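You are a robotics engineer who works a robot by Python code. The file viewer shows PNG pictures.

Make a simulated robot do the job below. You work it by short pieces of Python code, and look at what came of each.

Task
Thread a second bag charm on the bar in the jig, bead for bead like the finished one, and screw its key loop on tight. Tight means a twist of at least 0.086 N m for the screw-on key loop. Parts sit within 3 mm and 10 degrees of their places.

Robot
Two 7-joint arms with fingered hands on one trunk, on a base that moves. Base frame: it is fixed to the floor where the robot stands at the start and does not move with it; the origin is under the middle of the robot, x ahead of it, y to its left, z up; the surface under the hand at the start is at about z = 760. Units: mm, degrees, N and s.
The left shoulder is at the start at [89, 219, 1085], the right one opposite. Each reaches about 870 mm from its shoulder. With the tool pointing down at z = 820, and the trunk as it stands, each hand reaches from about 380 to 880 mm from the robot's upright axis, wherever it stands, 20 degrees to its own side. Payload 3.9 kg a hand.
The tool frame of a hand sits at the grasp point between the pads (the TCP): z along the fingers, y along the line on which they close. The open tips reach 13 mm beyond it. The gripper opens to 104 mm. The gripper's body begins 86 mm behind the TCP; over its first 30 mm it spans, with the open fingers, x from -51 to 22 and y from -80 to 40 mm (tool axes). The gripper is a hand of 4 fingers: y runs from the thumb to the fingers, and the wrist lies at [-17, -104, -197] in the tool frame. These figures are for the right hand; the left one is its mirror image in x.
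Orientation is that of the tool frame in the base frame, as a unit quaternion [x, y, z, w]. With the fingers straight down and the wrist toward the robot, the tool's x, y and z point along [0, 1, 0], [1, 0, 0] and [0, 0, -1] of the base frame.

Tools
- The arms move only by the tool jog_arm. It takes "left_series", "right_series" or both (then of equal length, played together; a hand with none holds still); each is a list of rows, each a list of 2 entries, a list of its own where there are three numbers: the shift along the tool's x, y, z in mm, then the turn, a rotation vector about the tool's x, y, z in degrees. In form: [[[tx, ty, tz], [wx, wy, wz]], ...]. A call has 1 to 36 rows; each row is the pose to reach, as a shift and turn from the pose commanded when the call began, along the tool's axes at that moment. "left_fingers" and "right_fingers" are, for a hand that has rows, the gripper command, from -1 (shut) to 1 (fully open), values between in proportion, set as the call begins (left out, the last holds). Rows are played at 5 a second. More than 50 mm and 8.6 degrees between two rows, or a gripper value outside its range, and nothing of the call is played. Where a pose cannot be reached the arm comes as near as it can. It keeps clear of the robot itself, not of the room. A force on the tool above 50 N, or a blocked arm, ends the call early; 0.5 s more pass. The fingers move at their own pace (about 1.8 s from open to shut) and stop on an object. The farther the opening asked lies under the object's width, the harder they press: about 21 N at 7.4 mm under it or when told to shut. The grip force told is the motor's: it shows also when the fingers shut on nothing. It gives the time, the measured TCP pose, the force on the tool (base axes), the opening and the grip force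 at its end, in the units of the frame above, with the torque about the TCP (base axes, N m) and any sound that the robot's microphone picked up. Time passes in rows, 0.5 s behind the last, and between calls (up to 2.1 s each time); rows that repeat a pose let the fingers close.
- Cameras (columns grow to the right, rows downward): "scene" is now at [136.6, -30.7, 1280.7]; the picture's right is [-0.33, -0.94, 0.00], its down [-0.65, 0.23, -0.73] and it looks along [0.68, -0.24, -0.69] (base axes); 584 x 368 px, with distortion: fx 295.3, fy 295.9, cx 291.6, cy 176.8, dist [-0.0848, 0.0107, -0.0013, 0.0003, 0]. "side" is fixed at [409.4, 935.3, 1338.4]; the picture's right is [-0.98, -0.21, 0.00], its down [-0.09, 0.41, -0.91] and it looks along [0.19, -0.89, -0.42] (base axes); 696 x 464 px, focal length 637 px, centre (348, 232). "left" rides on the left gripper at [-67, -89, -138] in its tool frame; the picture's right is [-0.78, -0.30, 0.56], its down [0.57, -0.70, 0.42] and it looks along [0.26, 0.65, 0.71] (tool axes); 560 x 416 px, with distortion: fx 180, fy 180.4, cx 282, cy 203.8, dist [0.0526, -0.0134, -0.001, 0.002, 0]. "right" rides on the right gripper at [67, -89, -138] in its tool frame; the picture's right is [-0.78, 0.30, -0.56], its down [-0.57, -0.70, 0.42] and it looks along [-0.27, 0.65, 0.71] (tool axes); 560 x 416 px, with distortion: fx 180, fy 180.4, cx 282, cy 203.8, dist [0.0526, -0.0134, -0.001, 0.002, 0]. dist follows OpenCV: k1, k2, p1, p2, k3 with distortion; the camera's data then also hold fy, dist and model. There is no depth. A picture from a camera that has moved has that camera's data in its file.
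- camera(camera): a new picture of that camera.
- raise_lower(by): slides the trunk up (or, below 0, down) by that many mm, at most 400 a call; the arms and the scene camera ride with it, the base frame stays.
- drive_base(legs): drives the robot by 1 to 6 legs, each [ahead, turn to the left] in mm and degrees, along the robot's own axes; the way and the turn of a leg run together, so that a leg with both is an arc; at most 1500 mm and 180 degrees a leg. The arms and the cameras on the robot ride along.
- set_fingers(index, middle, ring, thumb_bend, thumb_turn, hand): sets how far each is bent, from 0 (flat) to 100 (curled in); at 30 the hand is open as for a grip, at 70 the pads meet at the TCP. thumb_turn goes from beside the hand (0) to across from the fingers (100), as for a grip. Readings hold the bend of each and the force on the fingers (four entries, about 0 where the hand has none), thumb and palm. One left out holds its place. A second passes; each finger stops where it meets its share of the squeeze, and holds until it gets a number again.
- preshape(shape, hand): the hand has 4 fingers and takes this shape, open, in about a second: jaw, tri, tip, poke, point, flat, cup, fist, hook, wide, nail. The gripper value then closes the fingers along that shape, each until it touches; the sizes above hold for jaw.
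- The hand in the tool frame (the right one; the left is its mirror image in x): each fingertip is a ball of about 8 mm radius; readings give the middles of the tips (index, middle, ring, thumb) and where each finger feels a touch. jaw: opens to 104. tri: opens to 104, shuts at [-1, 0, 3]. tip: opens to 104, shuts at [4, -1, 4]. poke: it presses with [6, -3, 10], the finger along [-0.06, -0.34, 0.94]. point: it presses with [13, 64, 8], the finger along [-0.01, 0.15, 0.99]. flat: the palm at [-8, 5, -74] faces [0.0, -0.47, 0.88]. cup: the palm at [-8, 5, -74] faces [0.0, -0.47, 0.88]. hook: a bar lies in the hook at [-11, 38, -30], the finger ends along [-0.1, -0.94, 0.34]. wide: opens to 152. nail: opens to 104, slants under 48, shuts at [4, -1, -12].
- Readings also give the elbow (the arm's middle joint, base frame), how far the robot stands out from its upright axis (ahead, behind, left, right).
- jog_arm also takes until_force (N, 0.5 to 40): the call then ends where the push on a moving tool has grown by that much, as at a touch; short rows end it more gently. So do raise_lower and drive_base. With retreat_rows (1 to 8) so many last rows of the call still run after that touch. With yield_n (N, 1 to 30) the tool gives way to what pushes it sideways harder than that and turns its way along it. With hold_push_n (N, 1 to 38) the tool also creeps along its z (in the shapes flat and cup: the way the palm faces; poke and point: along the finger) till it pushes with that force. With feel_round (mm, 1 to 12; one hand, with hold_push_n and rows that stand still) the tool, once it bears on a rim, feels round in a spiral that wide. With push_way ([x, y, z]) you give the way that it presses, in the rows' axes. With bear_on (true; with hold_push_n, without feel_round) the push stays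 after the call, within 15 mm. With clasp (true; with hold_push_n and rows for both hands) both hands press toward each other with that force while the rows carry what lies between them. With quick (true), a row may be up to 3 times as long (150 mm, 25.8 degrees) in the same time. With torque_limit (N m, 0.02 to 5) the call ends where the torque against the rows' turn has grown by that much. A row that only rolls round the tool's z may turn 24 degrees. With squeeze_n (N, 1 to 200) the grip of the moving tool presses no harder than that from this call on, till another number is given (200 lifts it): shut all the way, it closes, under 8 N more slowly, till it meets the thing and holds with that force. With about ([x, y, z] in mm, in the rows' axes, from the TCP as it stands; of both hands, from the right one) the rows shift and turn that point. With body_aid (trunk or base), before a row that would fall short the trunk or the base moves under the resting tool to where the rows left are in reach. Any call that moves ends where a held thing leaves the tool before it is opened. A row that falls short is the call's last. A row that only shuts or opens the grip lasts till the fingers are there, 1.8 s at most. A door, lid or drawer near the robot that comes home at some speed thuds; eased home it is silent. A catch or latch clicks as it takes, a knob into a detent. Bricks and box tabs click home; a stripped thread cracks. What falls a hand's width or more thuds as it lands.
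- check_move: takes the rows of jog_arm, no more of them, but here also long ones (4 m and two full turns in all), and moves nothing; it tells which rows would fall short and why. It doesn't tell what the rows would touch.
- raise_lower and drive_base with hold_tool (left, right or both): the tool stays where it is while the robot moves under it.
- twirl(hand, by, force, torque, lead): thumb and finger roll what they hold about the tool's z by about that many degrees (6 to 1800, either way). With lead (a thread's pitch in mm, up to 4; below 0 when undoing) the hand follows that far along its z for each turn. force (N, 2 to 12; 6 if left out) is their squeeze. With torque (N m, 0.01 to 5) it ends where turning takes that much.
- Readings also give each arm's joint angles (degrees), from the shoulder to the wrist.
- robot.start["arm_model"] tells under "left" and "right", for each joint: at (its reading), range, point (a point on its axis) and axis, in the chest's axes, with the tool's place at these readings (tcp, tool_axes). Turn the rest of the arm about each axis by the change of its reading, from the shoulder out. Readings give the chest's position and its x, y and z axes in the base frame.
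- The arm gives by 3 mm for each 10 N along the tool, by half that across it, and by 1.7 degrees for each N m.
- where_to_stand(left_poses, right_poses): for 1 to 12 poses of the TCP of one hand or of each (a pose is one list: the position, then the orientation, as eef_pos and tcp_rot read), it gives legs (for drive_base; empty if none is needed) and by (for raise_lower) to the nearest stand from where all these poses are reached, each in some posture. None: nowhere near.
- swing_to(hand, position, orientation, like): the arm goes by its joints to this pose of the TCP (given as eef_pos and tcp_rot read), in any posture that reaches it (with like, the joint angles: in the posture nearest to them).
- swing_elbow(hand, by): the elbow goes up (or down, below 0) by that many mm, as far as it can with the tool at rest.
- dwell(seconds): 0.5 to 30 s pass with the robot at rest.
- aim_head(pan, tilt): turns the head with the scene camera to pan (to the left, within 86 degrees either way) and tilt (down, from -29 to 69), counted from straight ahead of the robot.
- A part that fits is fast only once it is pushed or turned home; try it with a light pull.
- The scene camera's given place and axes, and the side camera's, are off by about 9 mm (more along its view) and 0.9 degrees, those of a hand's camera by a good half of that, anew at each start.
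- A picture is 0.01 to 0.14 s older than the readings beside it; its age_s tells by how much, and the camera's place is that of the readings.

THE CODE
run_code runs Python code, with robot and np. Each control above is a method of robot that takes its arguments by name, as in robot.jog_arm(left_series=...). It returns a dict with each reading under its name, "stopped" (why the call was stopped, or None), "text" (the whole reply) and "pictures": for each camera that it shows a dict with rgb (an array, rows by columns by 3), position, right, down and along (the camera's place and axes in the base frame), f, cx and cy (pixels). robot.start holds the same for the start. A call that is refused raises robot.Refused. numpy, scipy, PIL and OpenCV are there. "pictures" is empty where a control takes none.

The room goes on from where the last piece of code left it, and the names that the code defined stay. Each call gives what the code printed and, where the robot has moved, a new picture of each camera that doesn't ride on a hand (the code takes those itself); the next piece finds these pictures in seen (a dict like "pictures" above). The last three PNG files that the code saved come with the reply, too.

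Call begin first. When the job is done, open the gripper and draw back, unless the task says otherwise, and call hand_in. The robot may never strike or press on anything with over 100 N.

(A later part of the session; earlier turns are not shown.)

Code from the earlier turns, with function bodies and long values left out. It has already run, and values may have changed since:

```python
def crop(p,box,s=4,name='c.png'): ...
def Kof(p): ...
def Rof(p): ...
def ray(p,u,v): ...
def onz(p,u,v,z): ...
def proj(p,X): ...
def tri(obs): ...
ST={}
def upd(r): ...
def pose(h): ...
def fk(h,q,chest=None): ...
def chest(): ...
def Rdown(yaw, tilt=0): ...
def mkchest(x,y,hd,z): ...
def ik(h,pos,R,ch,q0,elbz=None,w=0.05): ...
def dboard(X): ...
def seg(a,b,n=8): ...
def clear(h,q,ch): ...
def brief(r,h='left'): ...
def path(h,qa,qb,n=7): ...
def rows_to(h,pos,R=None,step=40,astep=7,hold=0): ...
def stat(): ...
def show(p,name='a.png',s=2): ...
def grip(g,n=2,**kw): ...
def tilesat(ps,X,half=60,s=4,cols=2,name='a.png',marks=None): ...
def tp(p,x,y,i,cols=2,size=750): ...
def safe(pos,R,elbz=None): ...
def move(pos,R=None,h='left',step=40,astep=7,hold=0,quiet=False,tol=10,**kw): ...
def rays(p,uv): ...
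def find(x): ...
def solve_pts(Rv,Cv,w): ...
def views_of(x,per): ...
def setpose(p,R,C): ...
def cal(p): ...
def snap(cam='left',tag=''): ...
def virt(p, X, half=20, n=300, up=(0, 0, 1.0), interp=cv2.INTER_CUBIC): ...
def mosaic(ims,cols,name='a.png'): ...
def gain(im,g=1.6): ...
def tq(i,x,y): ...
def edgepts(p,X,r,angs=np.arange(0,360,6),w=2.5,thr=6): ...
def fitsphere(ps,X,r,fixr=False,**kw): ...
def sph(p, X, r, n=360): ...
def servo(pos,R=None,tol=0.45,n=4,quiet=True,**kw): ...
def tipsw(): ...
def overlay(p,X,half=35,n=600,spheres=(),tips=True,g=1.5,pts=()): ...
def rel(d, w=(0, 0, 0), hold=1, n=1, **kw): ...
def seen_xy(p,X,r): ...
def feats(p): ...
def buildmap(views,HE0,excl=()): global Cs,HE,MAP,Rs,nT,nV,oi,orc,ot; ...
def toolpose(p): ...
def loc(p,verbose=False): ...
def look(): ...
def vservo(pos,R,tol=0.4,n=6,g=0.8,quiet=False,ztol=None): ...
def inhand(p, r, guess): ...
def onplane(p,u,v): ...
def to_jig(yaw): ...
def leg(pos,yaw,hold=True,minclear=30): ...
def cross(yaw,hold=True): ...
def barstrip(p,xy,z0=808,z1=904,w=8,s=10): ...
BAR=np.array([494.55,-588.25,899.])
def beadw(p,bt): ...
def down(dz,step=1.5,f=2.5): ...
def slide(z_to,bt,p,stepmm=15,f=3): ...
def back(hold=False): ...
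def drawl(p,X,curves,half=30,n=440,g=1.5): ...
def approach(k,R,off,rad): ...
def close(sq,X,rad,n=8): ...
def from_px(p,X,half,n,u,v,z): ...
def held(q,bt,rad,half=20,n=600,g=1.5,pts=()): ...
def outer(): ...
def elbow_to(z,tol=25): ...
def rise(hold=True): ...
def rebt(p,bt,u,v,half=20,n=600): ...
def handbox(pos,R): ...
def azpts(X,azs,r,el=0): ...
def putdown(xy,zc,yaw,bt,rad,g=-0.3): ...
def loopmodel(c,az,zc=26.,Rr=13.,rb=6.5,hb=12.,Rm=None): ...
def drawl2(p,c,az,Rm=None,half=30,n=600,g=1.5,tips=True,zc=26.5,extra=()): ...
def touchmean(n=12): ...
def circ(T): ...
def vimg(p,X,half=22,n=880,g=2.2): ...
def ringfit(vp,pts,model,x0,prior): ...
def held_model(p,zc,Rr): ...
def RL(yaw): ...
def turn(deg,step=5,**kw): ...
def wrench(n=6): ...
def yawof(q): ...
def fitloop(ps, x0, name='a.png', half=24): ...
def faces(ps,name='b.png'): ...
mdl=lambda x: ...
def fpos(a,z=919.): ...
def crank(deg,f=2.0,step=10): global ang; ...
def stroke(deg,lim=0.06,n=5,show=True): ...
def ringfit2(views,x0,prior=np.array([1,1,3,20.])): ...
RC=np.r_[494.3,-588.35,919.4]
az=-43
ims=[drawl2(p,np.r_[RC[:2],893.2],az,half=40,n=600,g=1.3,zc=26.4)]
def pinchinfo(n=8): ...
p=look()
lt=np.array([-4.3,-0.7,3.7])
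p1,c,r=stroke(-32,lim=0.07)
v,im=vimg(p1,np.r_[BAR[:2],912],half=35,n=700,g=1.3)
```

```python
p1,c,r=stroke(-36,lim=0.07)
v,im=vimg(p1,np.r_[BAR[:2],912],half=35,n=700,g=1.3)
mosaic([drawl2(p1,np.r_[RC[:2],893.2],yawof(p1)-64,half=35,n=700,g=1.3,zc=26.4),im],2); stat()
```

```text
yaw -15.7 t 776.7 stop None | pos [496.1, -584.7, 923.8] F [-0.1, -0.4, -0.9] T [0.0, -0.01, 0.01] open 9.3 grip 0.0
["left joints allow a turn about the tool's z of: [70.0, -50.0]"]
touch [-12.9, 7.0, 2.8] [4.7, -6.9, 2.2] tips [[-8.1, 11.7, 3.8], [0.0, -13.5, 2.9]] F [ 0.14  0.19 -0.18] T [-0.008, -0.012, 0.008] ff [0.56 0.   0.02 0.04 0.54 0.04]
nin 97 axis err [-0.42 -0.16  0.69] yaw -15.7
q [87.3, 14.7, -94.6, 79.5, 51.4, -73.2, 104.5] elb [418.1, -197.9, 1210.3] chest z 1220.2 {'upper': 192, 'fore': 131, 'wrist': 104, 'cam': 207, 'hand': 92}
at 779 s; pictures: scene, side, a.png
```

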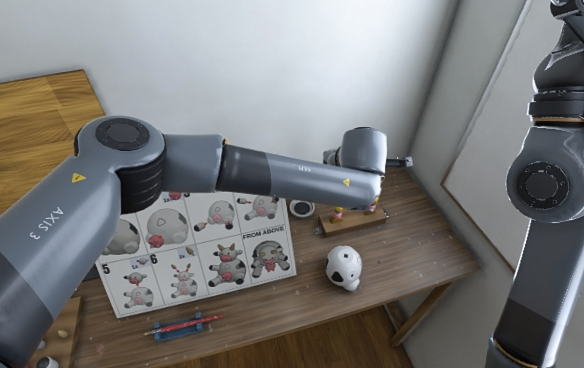

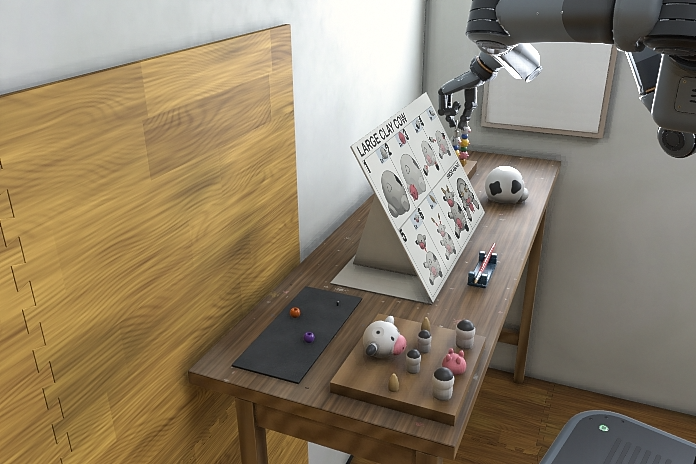

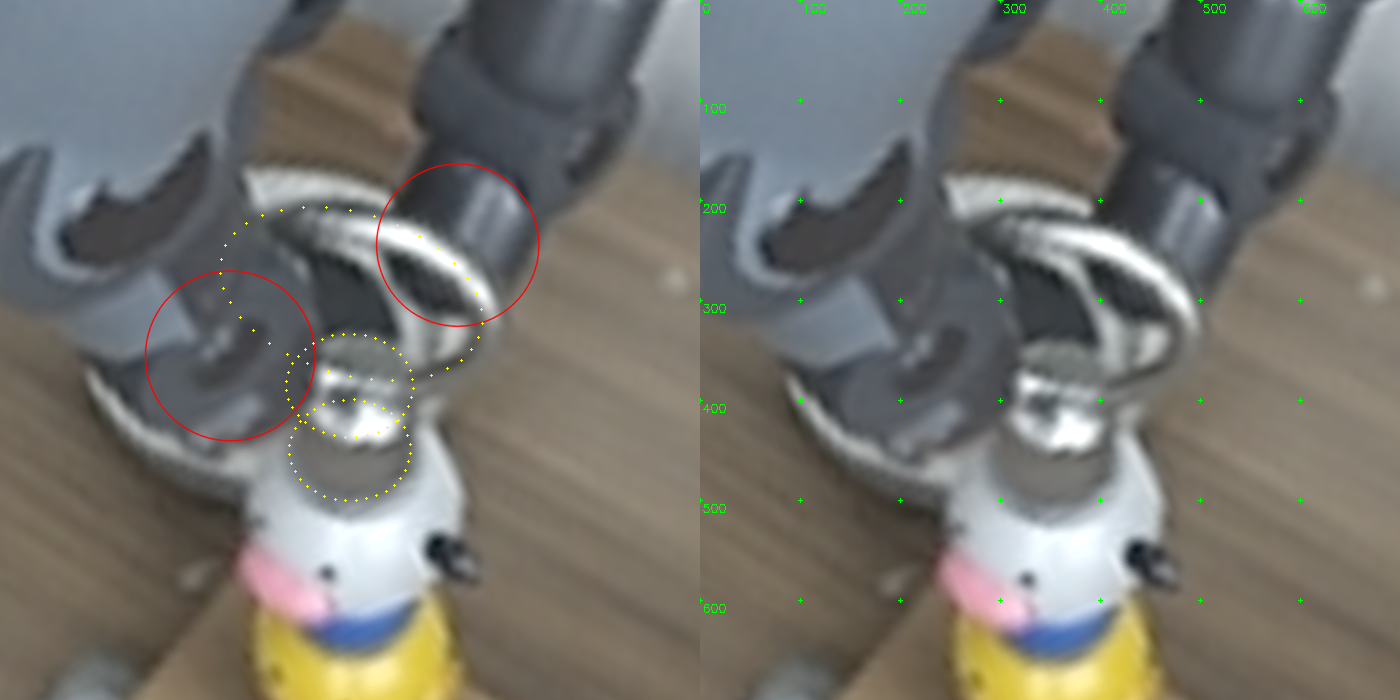

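```python
ims=[]
for k in range(2):
    p1,c,r=stroke(-32,lim=0.07,n=3)
    ims.append(drawl2(p1,np.r_[RC[:2],893.0],yawof(p1)-62,half=40,n=650,g=1.3,zc=26.4)); stat()
    if r['stopped'] or ST['left_finger forces'][0]>2: break
    e=(RC-c)*[1,1,0]
    if np.linalg.norm(e)>0.8: rel(e*0.7)
mosaic(ims,2)
```

```text
yaw -48.1 t 781.4 stop None | pos [497.0, -585.7, 922.9] F [-0.1, -1.1, 0.5] T [-0.02, 0.0, 0.02] open 9.1 grip 0.0
["left joints allow a turn about the tool's z of: [30.0, -80.0]"]
touch [-12.3, 7.6, 3.5] None tips [[-7.7, 11.5, 4.4], [-0.4, -13.6, 2.5]] F [ 0.1   0.12 -0.26] T [0.017, -0.013, 0.003] ff [0.3  0.03 0.   0.03 0.2  0.03]
nin 73 axis err [-0.7  -0.14 -0.26] yaw -48.0
q [87.1, 24.0, -97.3, 86.0, 50.3, -49.7, 78.5] elb [442.2, -160.3, 1222.4] chest z 1221.4 {'upper': 191, 'fore': 98, 'wrist': 85, 'cam': 169, 'hand': 59}
yaw -79.9 t 785.0 stop None | pos [497.9, -588.3, 923.2] F [0.3, -0.7, -1.2] T [-0.01, 0.0, 0.05] open 10.1 grip 0.0
["left joints allow a turn about the tool's z of: [0.0, -110.0]"]
touch [-13.2, 7.6, 2.6] [3.9, -6.5, 3.0] tips [[-7.5, 11.7, 4.7], [-0.1, -13.4, 3.1]] F [-0.01  0.2  -0.24] T [0.007, 0.0, 0.003] ff [0.63 0.   0.03 0.03 0.53 0.07]
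nin 42 axis err [-1.06 -0.72 -0.33] yaw -80.0
q [89.0, 26.1, -97.4, 81.6, 77.3, -31.1, 29.3] elb [446.0, -151.8, 1236.9] chest z 1221.7 {'upper': 200, 'fore': 58, 'wrist': 57, 'cam': 120, 'hand': 63}
at 787 s; pictures: scene, side, a.png
```

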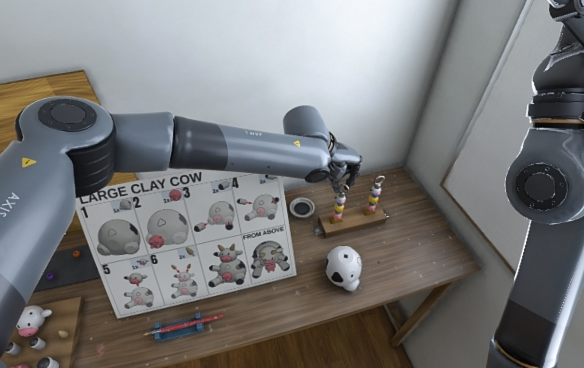

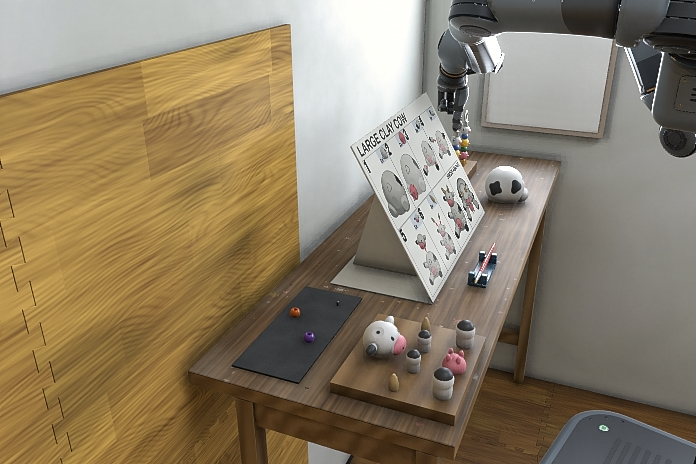

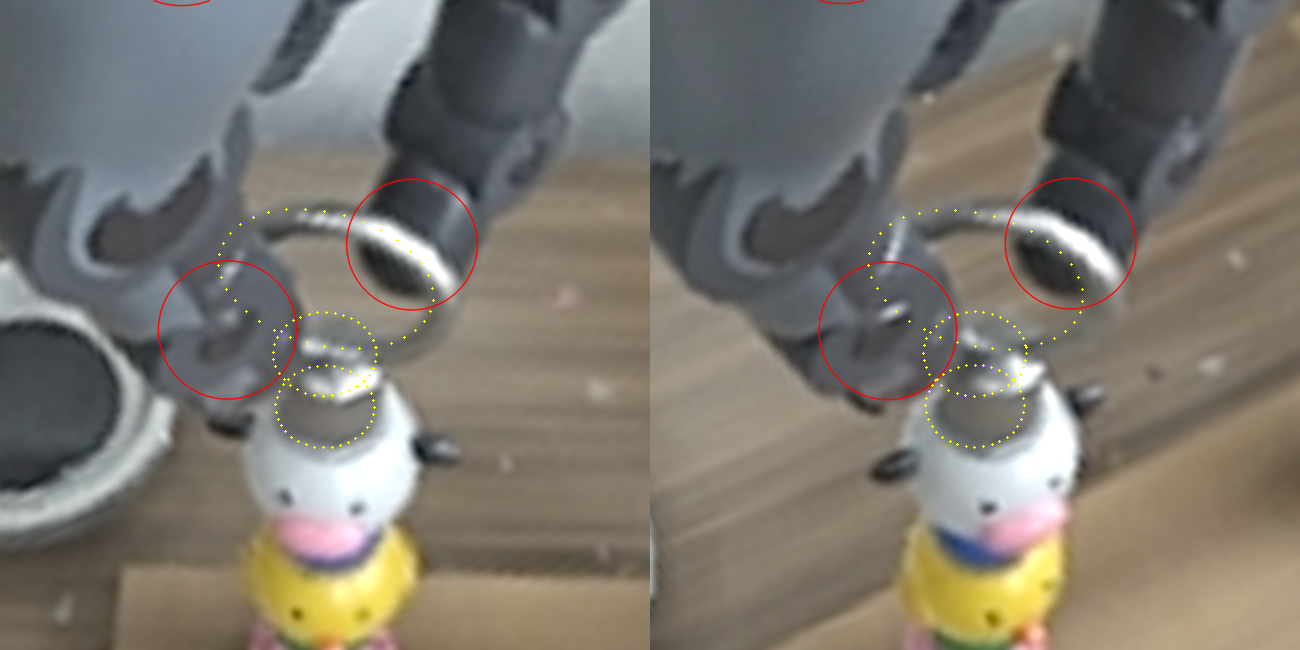

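```python
def chk(deg,step=4):
    p0,R0=pose('left'); w=R0.inv().apply([0,0,1.]); n=int(np.ceil(abs(deg)/step))
    rows=[[[0,0,0],(w*deg*i/n).tolist()] for i in range(1,n+1)]
    r=robot.check_move(left_series=rows); print(deg,r['text'][:600])
for d in (-10,-20,-32): chk(d)
```

```text
-10 every row is in reach
left fingertips at the last pose, as now bent (base frame): [[491.0, -600.0, 918.0], [511.0, -583.0, 968.0], [530.0, -580.0, 976.0], [499.0, -575.0, 920.0]]
-20 every row is in reach
left fingertips at the last pose, as now bent (base frame): [[489.0, -598.0, 918.0], [511.0, -586.0, 968.0], [531.0, -586.0, 976.0], [502.0, -575.0, 920.0]]
-32 every row is in reach
left fingertips at the last pose, as now bent (base frame): [[487.0, -596.0, 918.0], [511.0, -588.0, 968.0], [530.0, -592.0, 976.0], [504.0, -576.0, 920.0]]
at 787 s; pictures: scene, side
```

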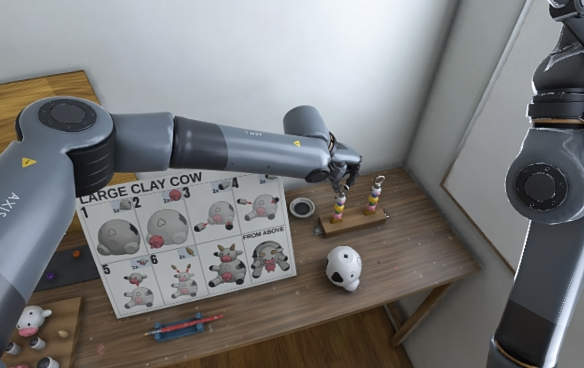

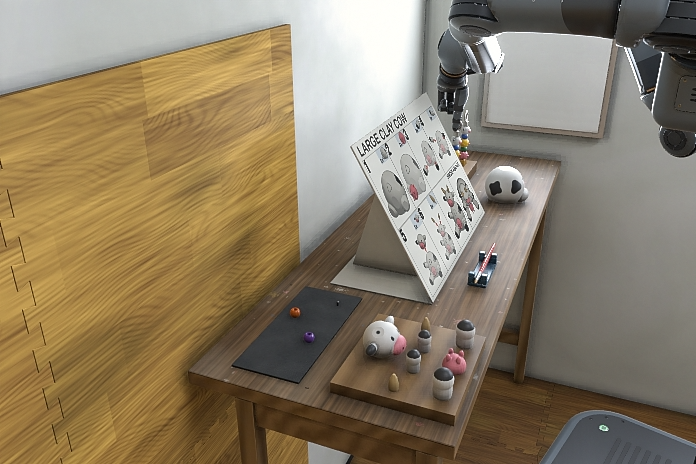

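```python
for y in (-90,-100,-110,-120):
    R_=Rdown(y); e,mc,c,q=safe(RC-R_.apply(lt),R_); print(y,np.round(e,2),{k:int(v) for k,v in c.items()},np.round(q))
r=turn(6,step=3); p=look(); c=beadw(p,lt); print(c-RC,p['nin'])
ims=[drawl2(p,np.r_[RC[:2],893.0],-141,half=40,n=650,g=1.3,zc=26.4)]
rel((RC-c)*[.7,.7,0])
for k in range(2):
    r=turn(-8,step=2,torque_limit=0.07); stat(); print(r['left_finger forces'])
    p=look(); c=beadw(p,lt); print(c-RC,p['nin'])
ims.append(drawl2(p,np.r_[RC[:2],893.0],yawof(p)-62,half=40,n=650,g=1.3,zc=26.4))
mosaic(ims,2)
```

```text
-90 0.0 {'upper': 199, 'fore': 52, 'wrist': 53, 'cam': 105, 'hand': 73} [ 89.  25. -94.  77.  92. -32.   6.]
-100 0.0 {'upper': 201, 'fore': 48, 'wrist': 50, 'cam': 88, 'hand': 77} [ 89.  22. -93.  71. 109. -36. -18.]
-110 0.0 {'upper': 204, 'fore': 49, 'wrist': 50, 'cam': 71, 'hand': 75} [ 90.  19. -92.  62. 123. -42. -39.]
-120 0.0 {'upper': 211, 'fore': 54, 'wrist': 54, 'cam': 54, 'hand': 74} [ 92.  13. -93.  50. 136. -51. -58.]
yaw -73.8 t 788.2 stop None | pos [499.2, -587.5, 922.8] F [-0.1, 0.7, -0.1] T [0.03, -0.02, 0.02] open 10.8 grip 0.0
["left joints allow a turn about the tool's z of: [10.0, -100.0]"]
[ 0.63  0.08 -0.64] 43
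yaw -82.1 t 790.0 stop None | pos [499.3, -589.7, 922.6] F [0.7, -0.4, -0.2] T [0.02, 0.02, -0.01] open 10.7 grip 0.0
["left joints allow a turn about the tool's z of: [0.0, -110.0]"]
q [89.1, 25.8, -97.2, 80.6, 81.0, -30.7, 24.0] elb [445.0, -155.5, 1236.9] chest z 1222.0 {'upper': 201, 'fore': 55, 'wrist': 55, 'cam': 116, 'hand': 65}
[0.7, 0.0, 0.1, 0.0, 0.7, 0.0]
[ 0.12 -0.46 -1.24] 47
yaw -90.2 t 791.2 stop None | pos [499.0, -590.1, 923.0] F [0.4, -0.4, -1.1] T [0.02, 0.03, 0.0] open 11.1 grip 0.0
["left joints allow a turn about the tool's z of: [40.0, 0.0]"]
q [87.1, 25.0, -92.6, 77.0, 91.7, -33.2, 4.7] elb [444.6, -157.4, 1229.4] chest z 1222.0 {'upper': 194, 'fore': 49, 'wrist': 51, 'cam': 103, 'hand': 71}
[0.5, 0.0, 0.1, 0.1, 0.7, 0.1]
[-0.24 -0.23 -0.27] 32
at 791 s; pictures: scene, side, a.png
```

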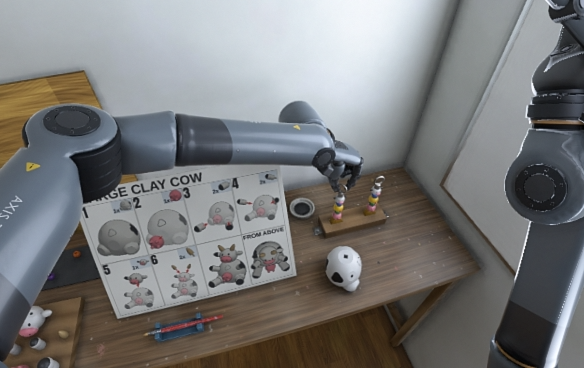

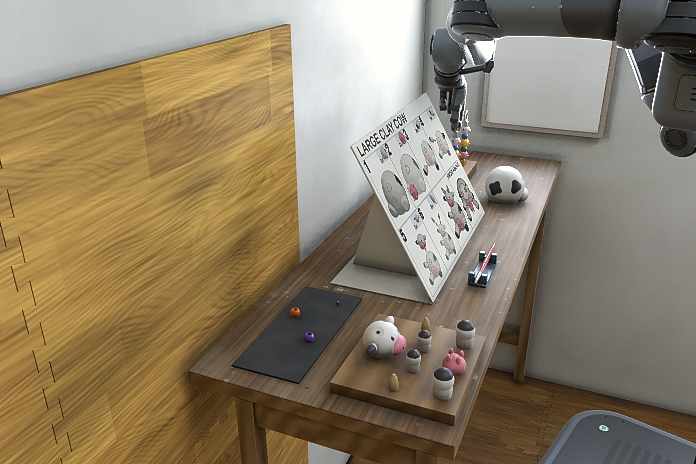

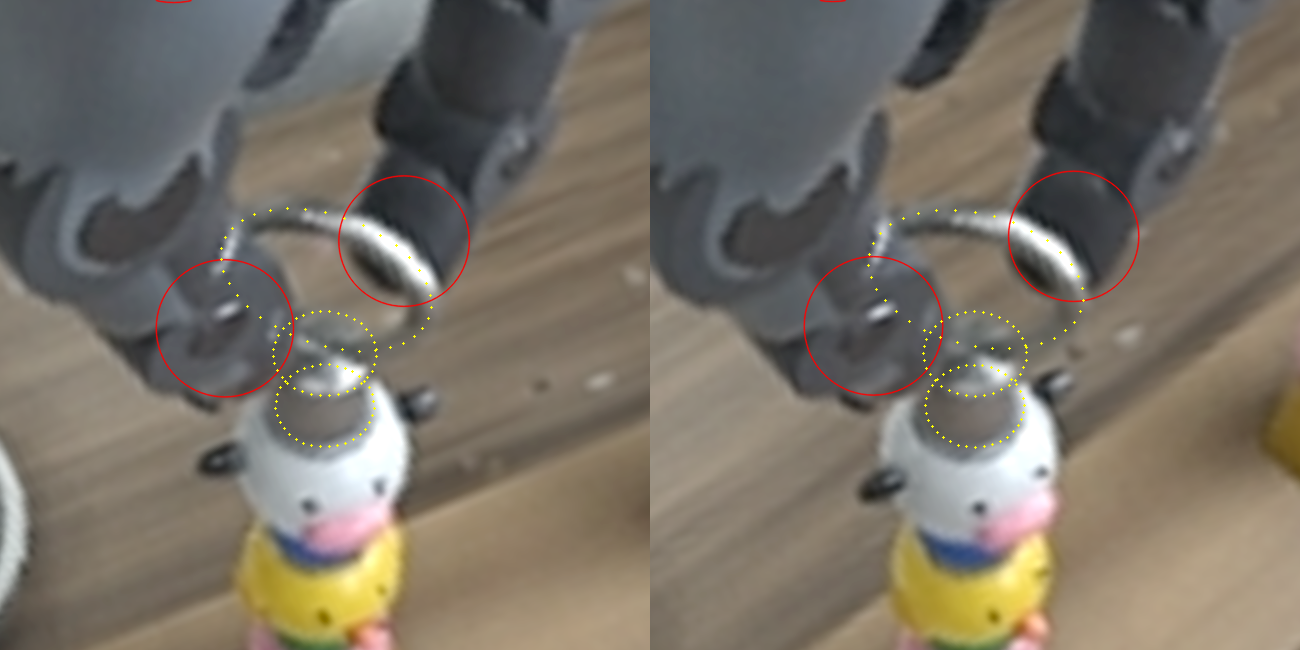

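```python
ims=[]
for k in range(3):
    r=turn(-11.3,step=2.3,torque_limit=0.07); stat(); print(r['left_finger forces'],r.get('left_touch'))
    try:
        p=look(); c=beadw(p,lt); print(c-RC,p['nin'])
    except Exception as e:
        print('loc fail',e); p=None
    print('raw',pose('left')[0]+pose('left')[1].apply(lt)-RC)
    if p: ims.append(drawl2(p,np.r_[RC[:2],893.0],yawof(p)-62,half=40,n=450,g=1.3,zc=26.4))
    if r['stopped'] or r['left_finger forces'][0]>2 or min(clear('left',np.array(ST['left_joint angles']),chest()).values())<35: break
mosaic(ims,3)
```

```text
yaw -101.2 t 792.6 stop None | pos [500.3, -589.3, 921.7] F [-0.4, 0.2, 0.9] T [0.04, -0.03, -0.01] open 6.7 grip 0.1
["left joints allow a turn about the tool's z of: [30.0, -10.0]"]
q [83.2, 22.3, -84.5, 69.8, 101.9, -40.8, -19.3] elb [438.3, -161.1, 1207.9] chest z 1222.0 {'upper': 181, 'fore': 44, 'wrist': 46, 'cam': 83, 'hand': 76}
[0.4, 0.1, 0.0, 0.0, 0.4, 0.0] [[-12.4, 6.5, 4.5], None, None, [5.9, -8.5, 2.3]]
[ 0.98  0.34 -1.51] 18
raw [ 1.89  0.56 -1.37]
yaw -112.6 t 793.9 stop None | pos [499.5, -590.3, 922.4] F [-0.6, 0.7, 0.0] T [-0.01, -0.01, 0.02] open 9.4 grip 0.1
["left joints allow a turn about the tool's z of: [20.0, -20.0]"]
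q [80.8, 17.5, -77.0, 60.0, 108.1, -50.8, -39.6] elb [432.2, -177.5, 1191.9] chest z 1222.0 {'upper': 175, 'fore': 46, 'wrist': 49, 'cam': 64, 'hand': 75}
[0.5, 0.0, 0.1, 0.0, 0.7, 0.0] [[-12.4, 6.8, 4.0], None, None, [5.7, -7.1, 2.6]]
[ 0.7  -0.31 -1.35] 19
raw [ 1.47  0.33 -0.68]
yaw -123.8 t 795.4 stop None | pos [498.1, -589.9, 922.4] F [0.8, 0.9, 0.7] T [0.01, 0.01, -0.04] open 10.8 grip 0.1
["left joints allow a turn about the tool's z of: [0.0, -30.0]"]
q [80.7, 11.0, -71.2, 47.7, 111.4, -61.5, -56.9] elb [410.4, -206.4, 1188.3] chest z 1222.0 {'upper': 180, 'fore': 49, 'wrist': 55, 'cam': 46, 'hand': 73}
[0.4, 0.1, 0.1, 0.0, 0.3, 0.0] [[-11.7, 5.9, 2.7], None, None, None]
[-0.18  0.41 -1.2 ] 15
raw [ 0.59  1.43 -0.67]
at 795 s; pictures: scene, side, a.png
```

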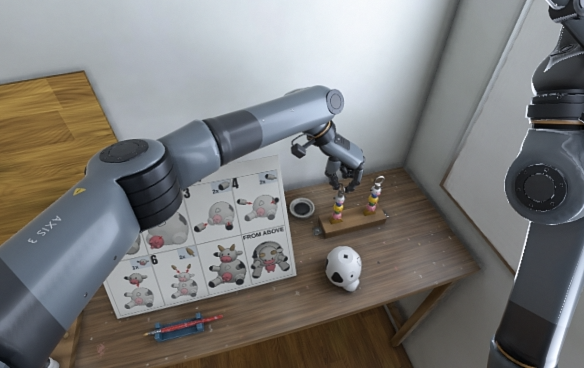

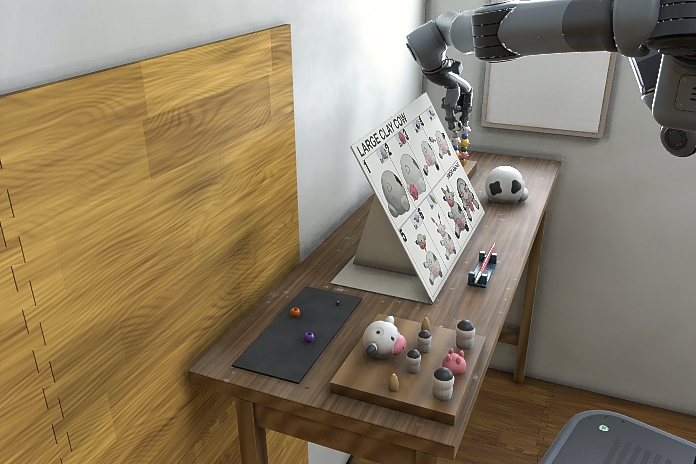

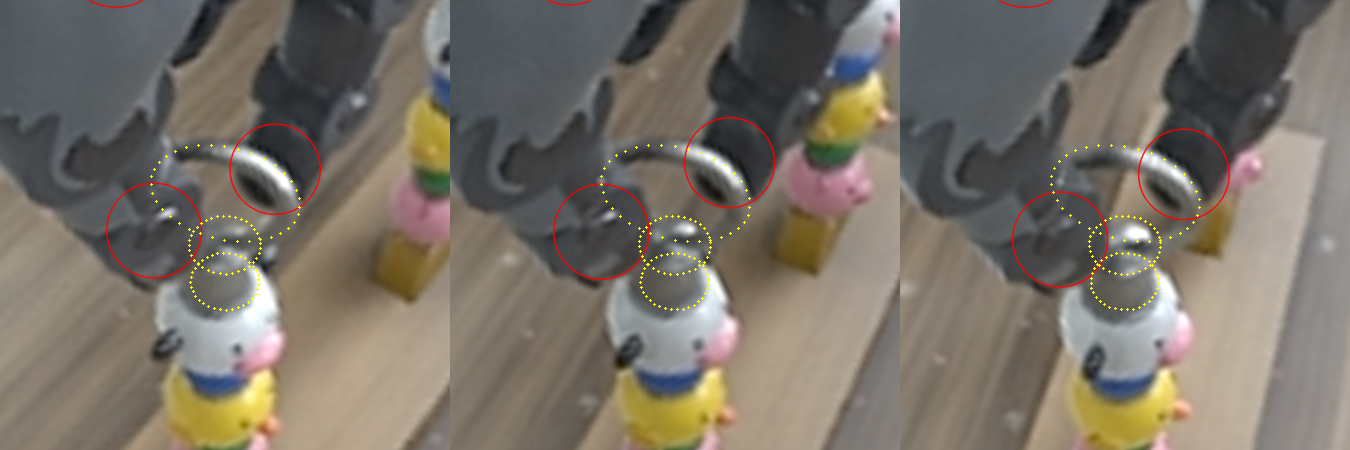

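```python
r=grip(-0.96,6,squeeze_n=3); brief(r); print(r['left_fingertips'],r['left_finger forces'],r.get('left_touch'))
p=look(); ims=[drawl2(p,np.r_[RC[:2],893.0],yawof(p)-82,half=40,n=600,g=1.5,zc=26.4)]
r=grip(-0.3,4,squeeze_n=10); brief(r)
p=look(); ims.append(drawl2(p,np.r_[RC[:2],893.0],yawof(p)-82,half=40,n=600,g=1.5,zc=26.4)); pA=p
r=rel([0,0,33],n=6,until_force=2); brief(r); stat()
mosaic(ims,2)
```

```text
t 796.7 stop None | pos [498.1, -589.9, 922.1] F [0.0, -0.2, -0.8] T [0.0, 0.0, 0.0] open 9.5 grip 3.0
[[-8.0, 9.3, 3.0], [10.6, -2.9, -51.3], [30.2, -5.9, -59.2], [-0.4, -9.2, 2.6]] [0.7, 0.0, 0.0, 0.0, 0.7, 0.0] [[-13.1, 5.1, 1.2], None, None, [4.8, -5.9, 1.0]]
t 798.9 stop None | pos [498.0, -589.9, 922.3] F [0.7, 0.8, 0.5] T [-0.03, -0.01, -0.01] open 36.7 grip 0.0
t 800.8 stop None | pos [496.7, -590.9, 956.4] F [-0.2, -0.8, -0.3] T [0.02, 0.02, -0.02] open 36.8 grip 0.0
q [83.6, 14.0, -71.3, 51.8, 113.0, -62.6, -53.7] elb [421.9, -200.6, 1203.6] chest z 1221.1 {'upper': 187, 'fore': 81, 'wrist': 75, 'cam': 67, 'hand': 74}
at 801 s; pictures: scene, side, a.png
```

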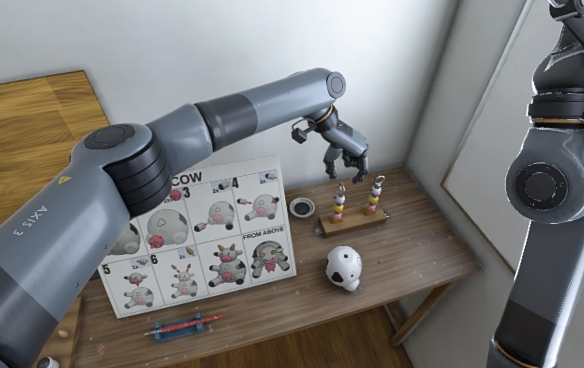

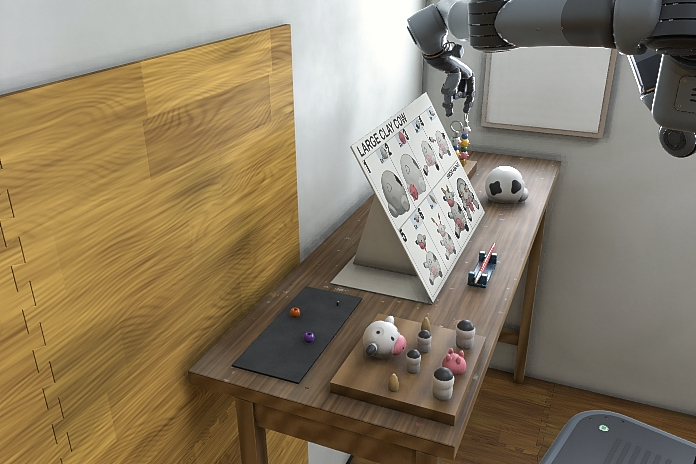

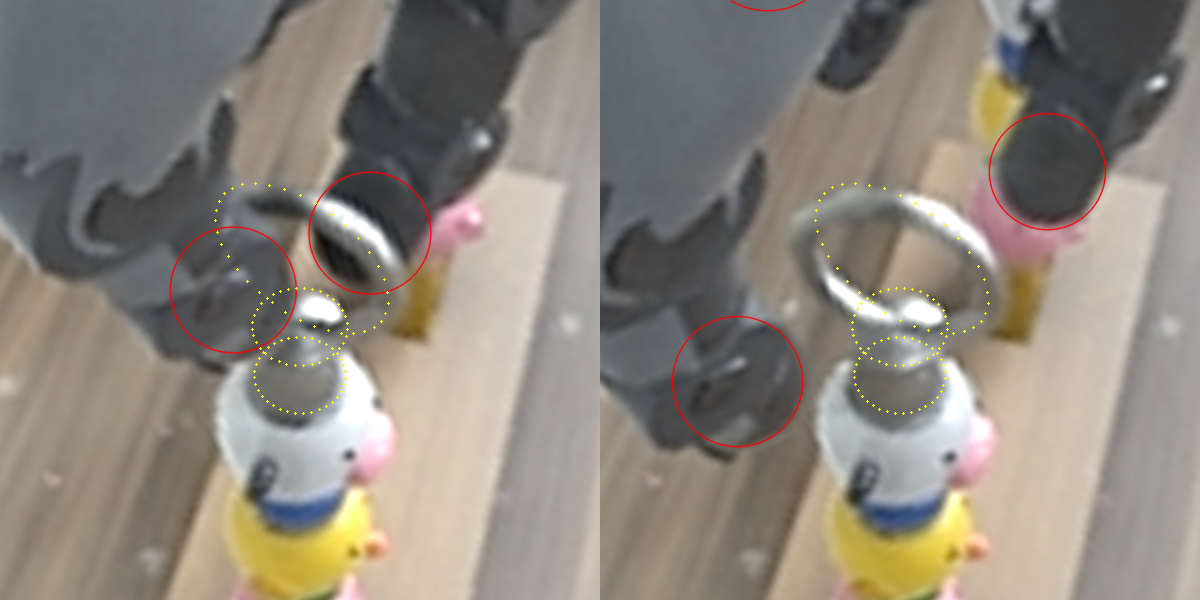

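```python
def yawraw():
    y=pose('left')[1].apply([0,1,0]); return np.degrees(np.arctan2(y[1],y[0]))
def back_to(y,step=4,chunk=36):
    while abs(y-yawraw())>1.0:
        d=np.clip(y-yawraw(),-chunk,chunk); r=turn(d,step=step)
        c=clear('left',np.array(ST['left_joint angles']),chest()); print('   elb',ST['left_elbow'],int(min(c.values())),(pose('left')[0]+pose('left')[1].apply(lt)-RC).round(1))
        if r['stopped'] or min(c.values())<35 or 'out of reach' in r['text']: raise RuntimeError('check')
back_to(-52); pA=look()
back_to(-5); pB=look(); print(pA['nin'],pB['nin'])
v1,im1=vimg(pA,np.r_[BAR[:2],912],half=28,n=700,g=1.1)
v2,im2=vimg(pB,np.r_[BAR[:2],912],half=28,n=700,g=1.1)
mosaic([im1,im2],2); stat()
```

```text
yaw -87.7 t 803.0 stop None | pos [499.2, -586.9, 955.4] F [0.5, -1.1, -0.1] T [0.01, 0.03, 0.0] open 36.8 grip 0.0
["left joints allow a turn about the tool's z of: [40.0, 0.0]"]
   elb [449.5, -151.0, 1256.3] 65 [ 0.6  2.  32.3]
yaw -51.9 t 805.3 stop None | pos [499.3, -586.2, 954.8] F [0.9, -0.1, 0.4] T [-0.01, 0.0, 0.0] open 36.8 grip 0.1
["left joints allow a turn about the tool's z of: [30.0, -80.0]"]
   elb [438.0, -159.7, 1269.7] 61 [ 1.1  0.  31.8]
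yaw -16.0 t 807.6 stop None | pos [497.1, -583.7, 956.8] F [0.0, -0.1, -0.6] T [0.0, 0.0, -0.02] open 36.8 grip 0.1
["left joints allow a turn about the tool's z of: [60.0, -50.0]"]
   elb [418.3, -203.0, 1265.4] 99 [ 1.   0.7 33.7]
yaw -5.3 t 808.5 stop None | pos [496.0, -582.6, 957.0] F [0.3, -0.6, -0.3] T [0.0, 0.02, 0.02] open 36.8 grip 0.1
["left joints allow a turn about the tool's z of: [70.0, -40.0]"]
   elb [408.5, -218.0, 1257.9] 86 [ 0.6  1.5 33.9]
77 117
q [96.9, 13.1, -99.0, 78.9, 63.6, -75.9, 114.1] elb [408.5, -218.0, 1257.9] chest z 1221.9 {'upper': 232, 'fore': 164, 'wrist': 118, 'cam': 225, 'hand': 86}
at 809 s; pictures: scene, side, a.png
```

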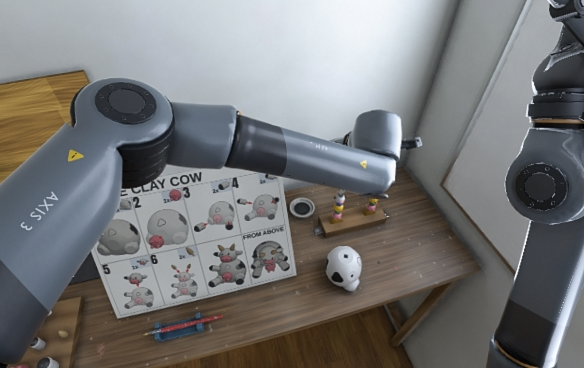

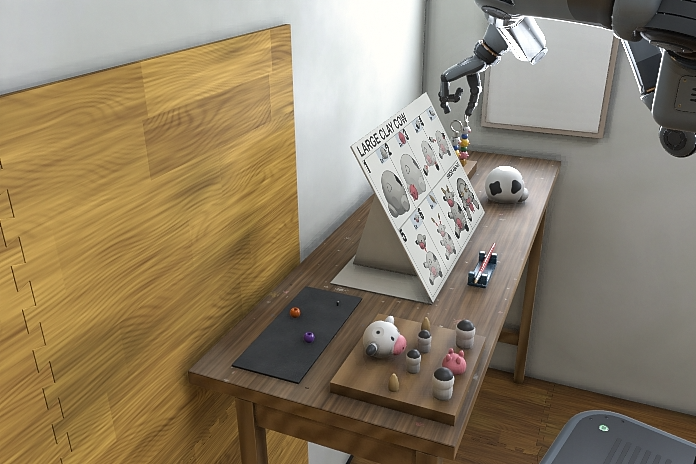

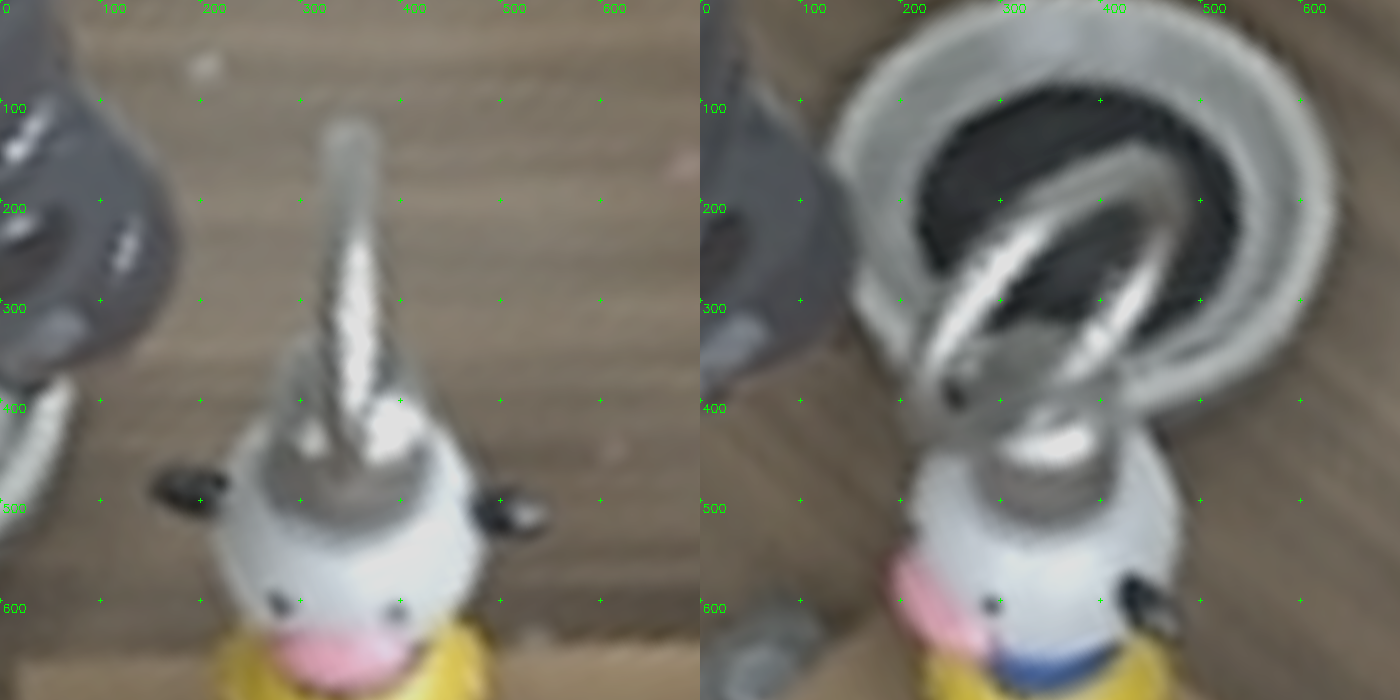

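```python
pts1=[(352,150),(354,230),(356,320),(357,400)]
pts2=[(232,410),(240,355),(280,290),(330,225),(390,180),(445,168),(465,215),(437,290),(400,340)]
x=ringfit2([(v1,pts1),(v2,pts2)],np.r_[BAR[:2],893,-14])
d=RC-pA['position']; print(np.degrees(np.arctan2(d[1],d[0])))
print(outer())
for y in (20,25,30,35,40):
    for ez in (1170,1200,1240):
        R_=Rdown(y); e,mc,c,q=safe(RC-R_.apply(lt),R_,elbz=ez); print(y,ez,np.round(e,2),int(mc),np.round(q))
mosaic([drawl2(pA,x[:3],x[3],half=28,g=1.2,zc=26.4),drawl2(pB,x[:3],x[3],half=28,g=1.2,zc=26.4)],2)
```

```text
[ 494.37 -588.61  893.5   -11.78] [0.38 0.18 0.62 0.9 ] rms 0.2953582461088239
-12.19265715880203
147.4114433219142
20 1170 0.0 67 [ 82.  -3. -84.  55.  51. -96. 121.]
20 1200 0.0 67 [ 89.  -2. -93.  57.  64. -91. 125.]
20 1240 0.0 67 [  99.   -2. -106.   58.   80.  -83.  128.]
25 1170 0.0 65 [ 83.  -6. -83.  50.  53. -97. 123.]
25 1200 0.0 65 [ 90.  -5. -94.  52.  67. -92. 127.]
25 1240 0.0 65 [ 101.   -6. -109.   53.   87.  -83.  130.]
30 1170 0.0 64 [ 84. -10. -83.  43.  54. -98. 125.]
30 1200 0.0 64 [ 91.  -8. -95.  45.  71. -93. 129.]
30 1240 0.0 64 [ 103.  -11. -115.   46.   96.  -83.  130.]
35 1170 0.0 63 [ 85. -15. -82.  33.  56. -98. 126.]
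35 1200 0.0 63 [ 93. -13. -99.  37.  78. -93. 130.]
35 1240 0.1 63 [ 106.  -19. -129.   35.  115.  -82.  128.]
40 1170 1.92 63 [  93.  -22. -106.   20.   86.  -93.  126.]
40 1200 1.91 63 [  95.  -22. -110.   21.   91.  -92.  127.]
40 1240 2.12 63 [  97.  -22. -115.   23.   98.  -91.  128.]
at 809 s; pictures: a.png
```

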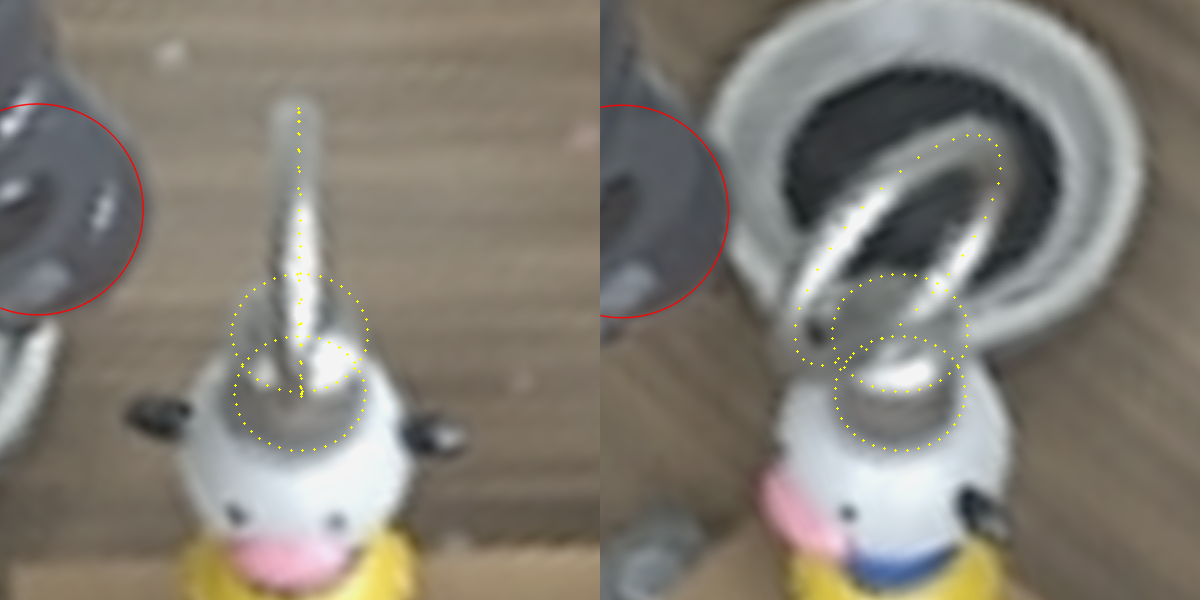

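```python
RC=np.r_[494.4,-588.45,919.3]; az=-12
lt=np.array([-4.3,-0.7,3.7])
r=grip(-0.15,3)
p=vservo(RC+[0,0,34]-Rdown(-5).apply(lt),Rdown(-5),tol=0.4,ztol=2)
r=turn(34,step=4); stat(); print(outer())
p=look(); print(p['nin'],beadw(p,lt)-RC)
r=rel([0,0,-26],n=7,until_force=2); brief(r)
R=Rdown(29); p=vservo(RC-R.apply(lt),R,tol=0.6,ztol=0.7,n=4)
print(p['tips'],p['Rt'].inv().apply(RC-p['tcp']),'raw',pose('left')[0]+pose('left')[1].apply(lt)-RC)
mosaic([drawl2(p,np.r_[RC[:2],893.0],az,half=45,n=800,g=1.3,zc=26.4)],1); stat()
```

```text
vservo 1 nin 121 err [-0.21 -0.38  0.59] [-0.11 -0.25 -0.15] F [-0.3, -0.3, 0.4] ff [0.0, 0.0, 0.0, 0.0, 0.1, 0.0]
yaw 29.2 t 812.7 stop None | pos [493.6, -583.7, 956.1] F [0.3, 0.0, 0.8] T [0.03, 0.01, 0.04] open 43.1 grip 0.0
["left joints allow a turn about the tool's z of: [110.0, 0.0]"]
q [96.3, -4.1, -95.4, 51.7, 75.7, -94.1, 129.7] elb [351.8, -279.2, 1227.5] chest z 1220.5 {'upper': 242, 'fore': 181, 'wrist': 131, 'cam': 237, 'hand': 66}
81.88169355925803
28 [-0.14 -0.   34.29]
t 814.5 stop None | pos [493.8, -584.5, 929.6] F [0.0, -1.0, 0.6] T [0.02, 0.01, -0.01] open 43.1 grip 0.0
vservo 3 nin 27 err [-0.06 -0.2  -0.09] [-0.2   0.   -0.19] F [0.1, -0.2, -0.1] ff [0.0, 0.0, 0.0, 0.0, 0.0, 0.0]
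[[ -8.9  28.9   4.5]
 [ 10.5  -4.2 -45.1]
 [ 30.6  -6.9 -53.9]
 [  0.2 -31.    2.6]] [-4.45 -0.87  3.77] raw [ 0.78  1.07 -0.02]
q [92.8, -7.9, -97.7, 46.4, 73.8, -91.8, 128.9] elb [339.2, -283.1, 1204.7] chest z 1220.5 {'upper': 236, 'fore': 167, 'wrist': 126, 'cam': 231, 'hand': 65}
at 817 s; pictures: scene, side, a.png
```

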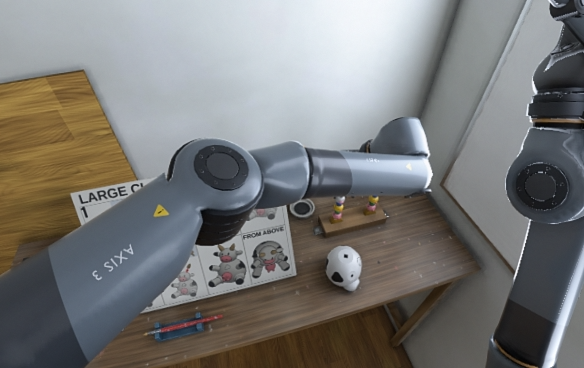

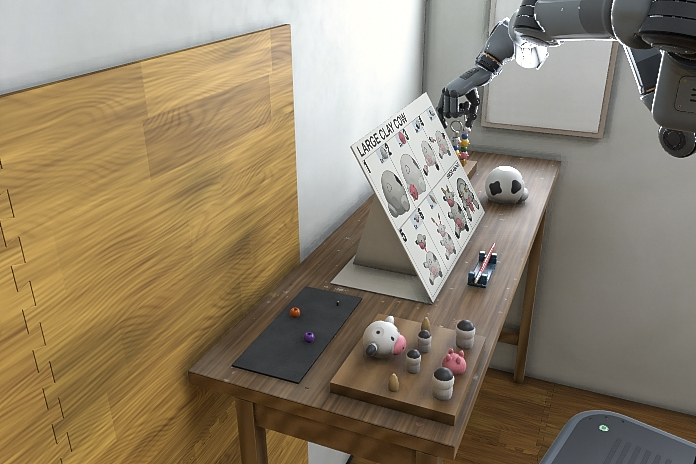

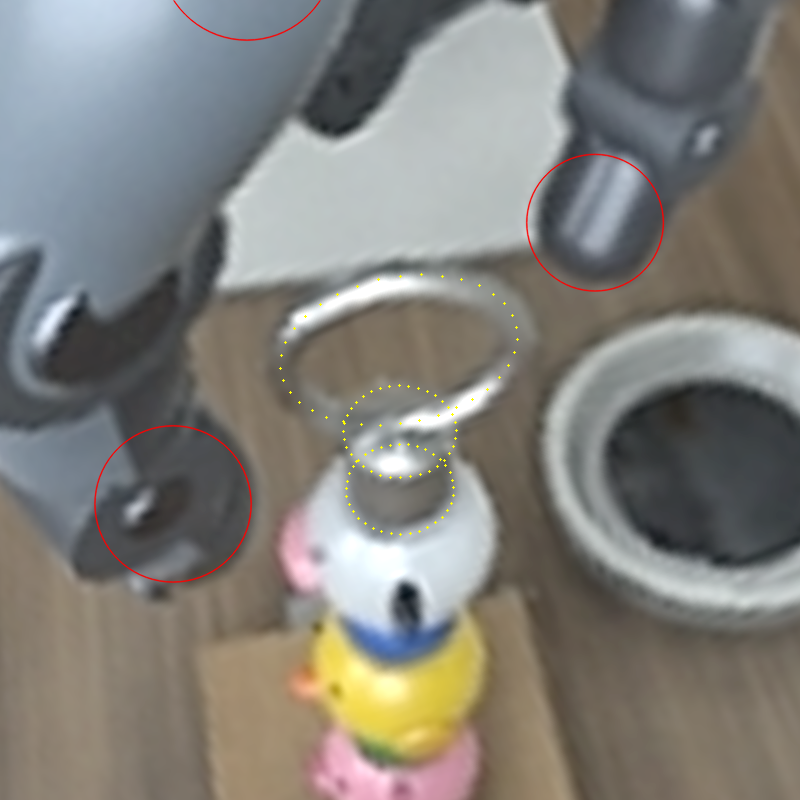

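```python
ims=[]
for g in (-0.45,-0.58,-0.7,-0.82):
    r=grip(g,4,squeeze_n=5); print(g,r['left_opening'],r['left_fingertips'][0],r['left_fingertips'][3],r['left_finger forces'],r.get('left_touch'),r['left_mean force'],r['stopped'])
    p=look(); ims.append(drawl2(p,np.r_[RC[:2],893.0],az,half=40,n=550,g=1.3,zc=26.4))
    if np.linalg.norm(r['left_mean force'][:2])>1.2: break
mosaic(ims,2)
```

```text
-0.45 29.0 [-9.4, 20.9, 3.8] [-0.1, -22.3, 3.2] [0.0, 0.1, 0.1, 0.0, 0.0, 0.0] None [-0.35, 0.18, -0.13] None
-0.58 17.0 [-8.2, 14.1, 4.1] [-0.5, -17.1, 1.6] [0.2, 0.0, 0.0, 0.0, 0.0, 0.0] None [-0.17, 0.21, 0.0] None
-0.7 18.1 [-7.7, 11.2, 2.6] [-1.3, -12.9, 2.0] [0.7, 0.0, 0.0, 0.0, 0.7, 0.1] [[-11.6, 6.3, 2.1], None, None, [3.5, -7.8, 0.8]] [-0.06, -0.44, -0.25] stopped in row 2 (left hand): the held thing left the tool; the commanded pose is now the measured one
-0.82 9.3 [-6.9, 7.5, 2.6] [-0.1, -8.6, 2.7] [0.8, 0.0, 0.0, 0.1, 0.8, 0.1] [[-13.1, 3.8, 0.5], None, None, [4.9, -3.3, -1.3]] [0.24, 0.07, -0.02] None
at 822 s; pictures: scene, side, a.png
```

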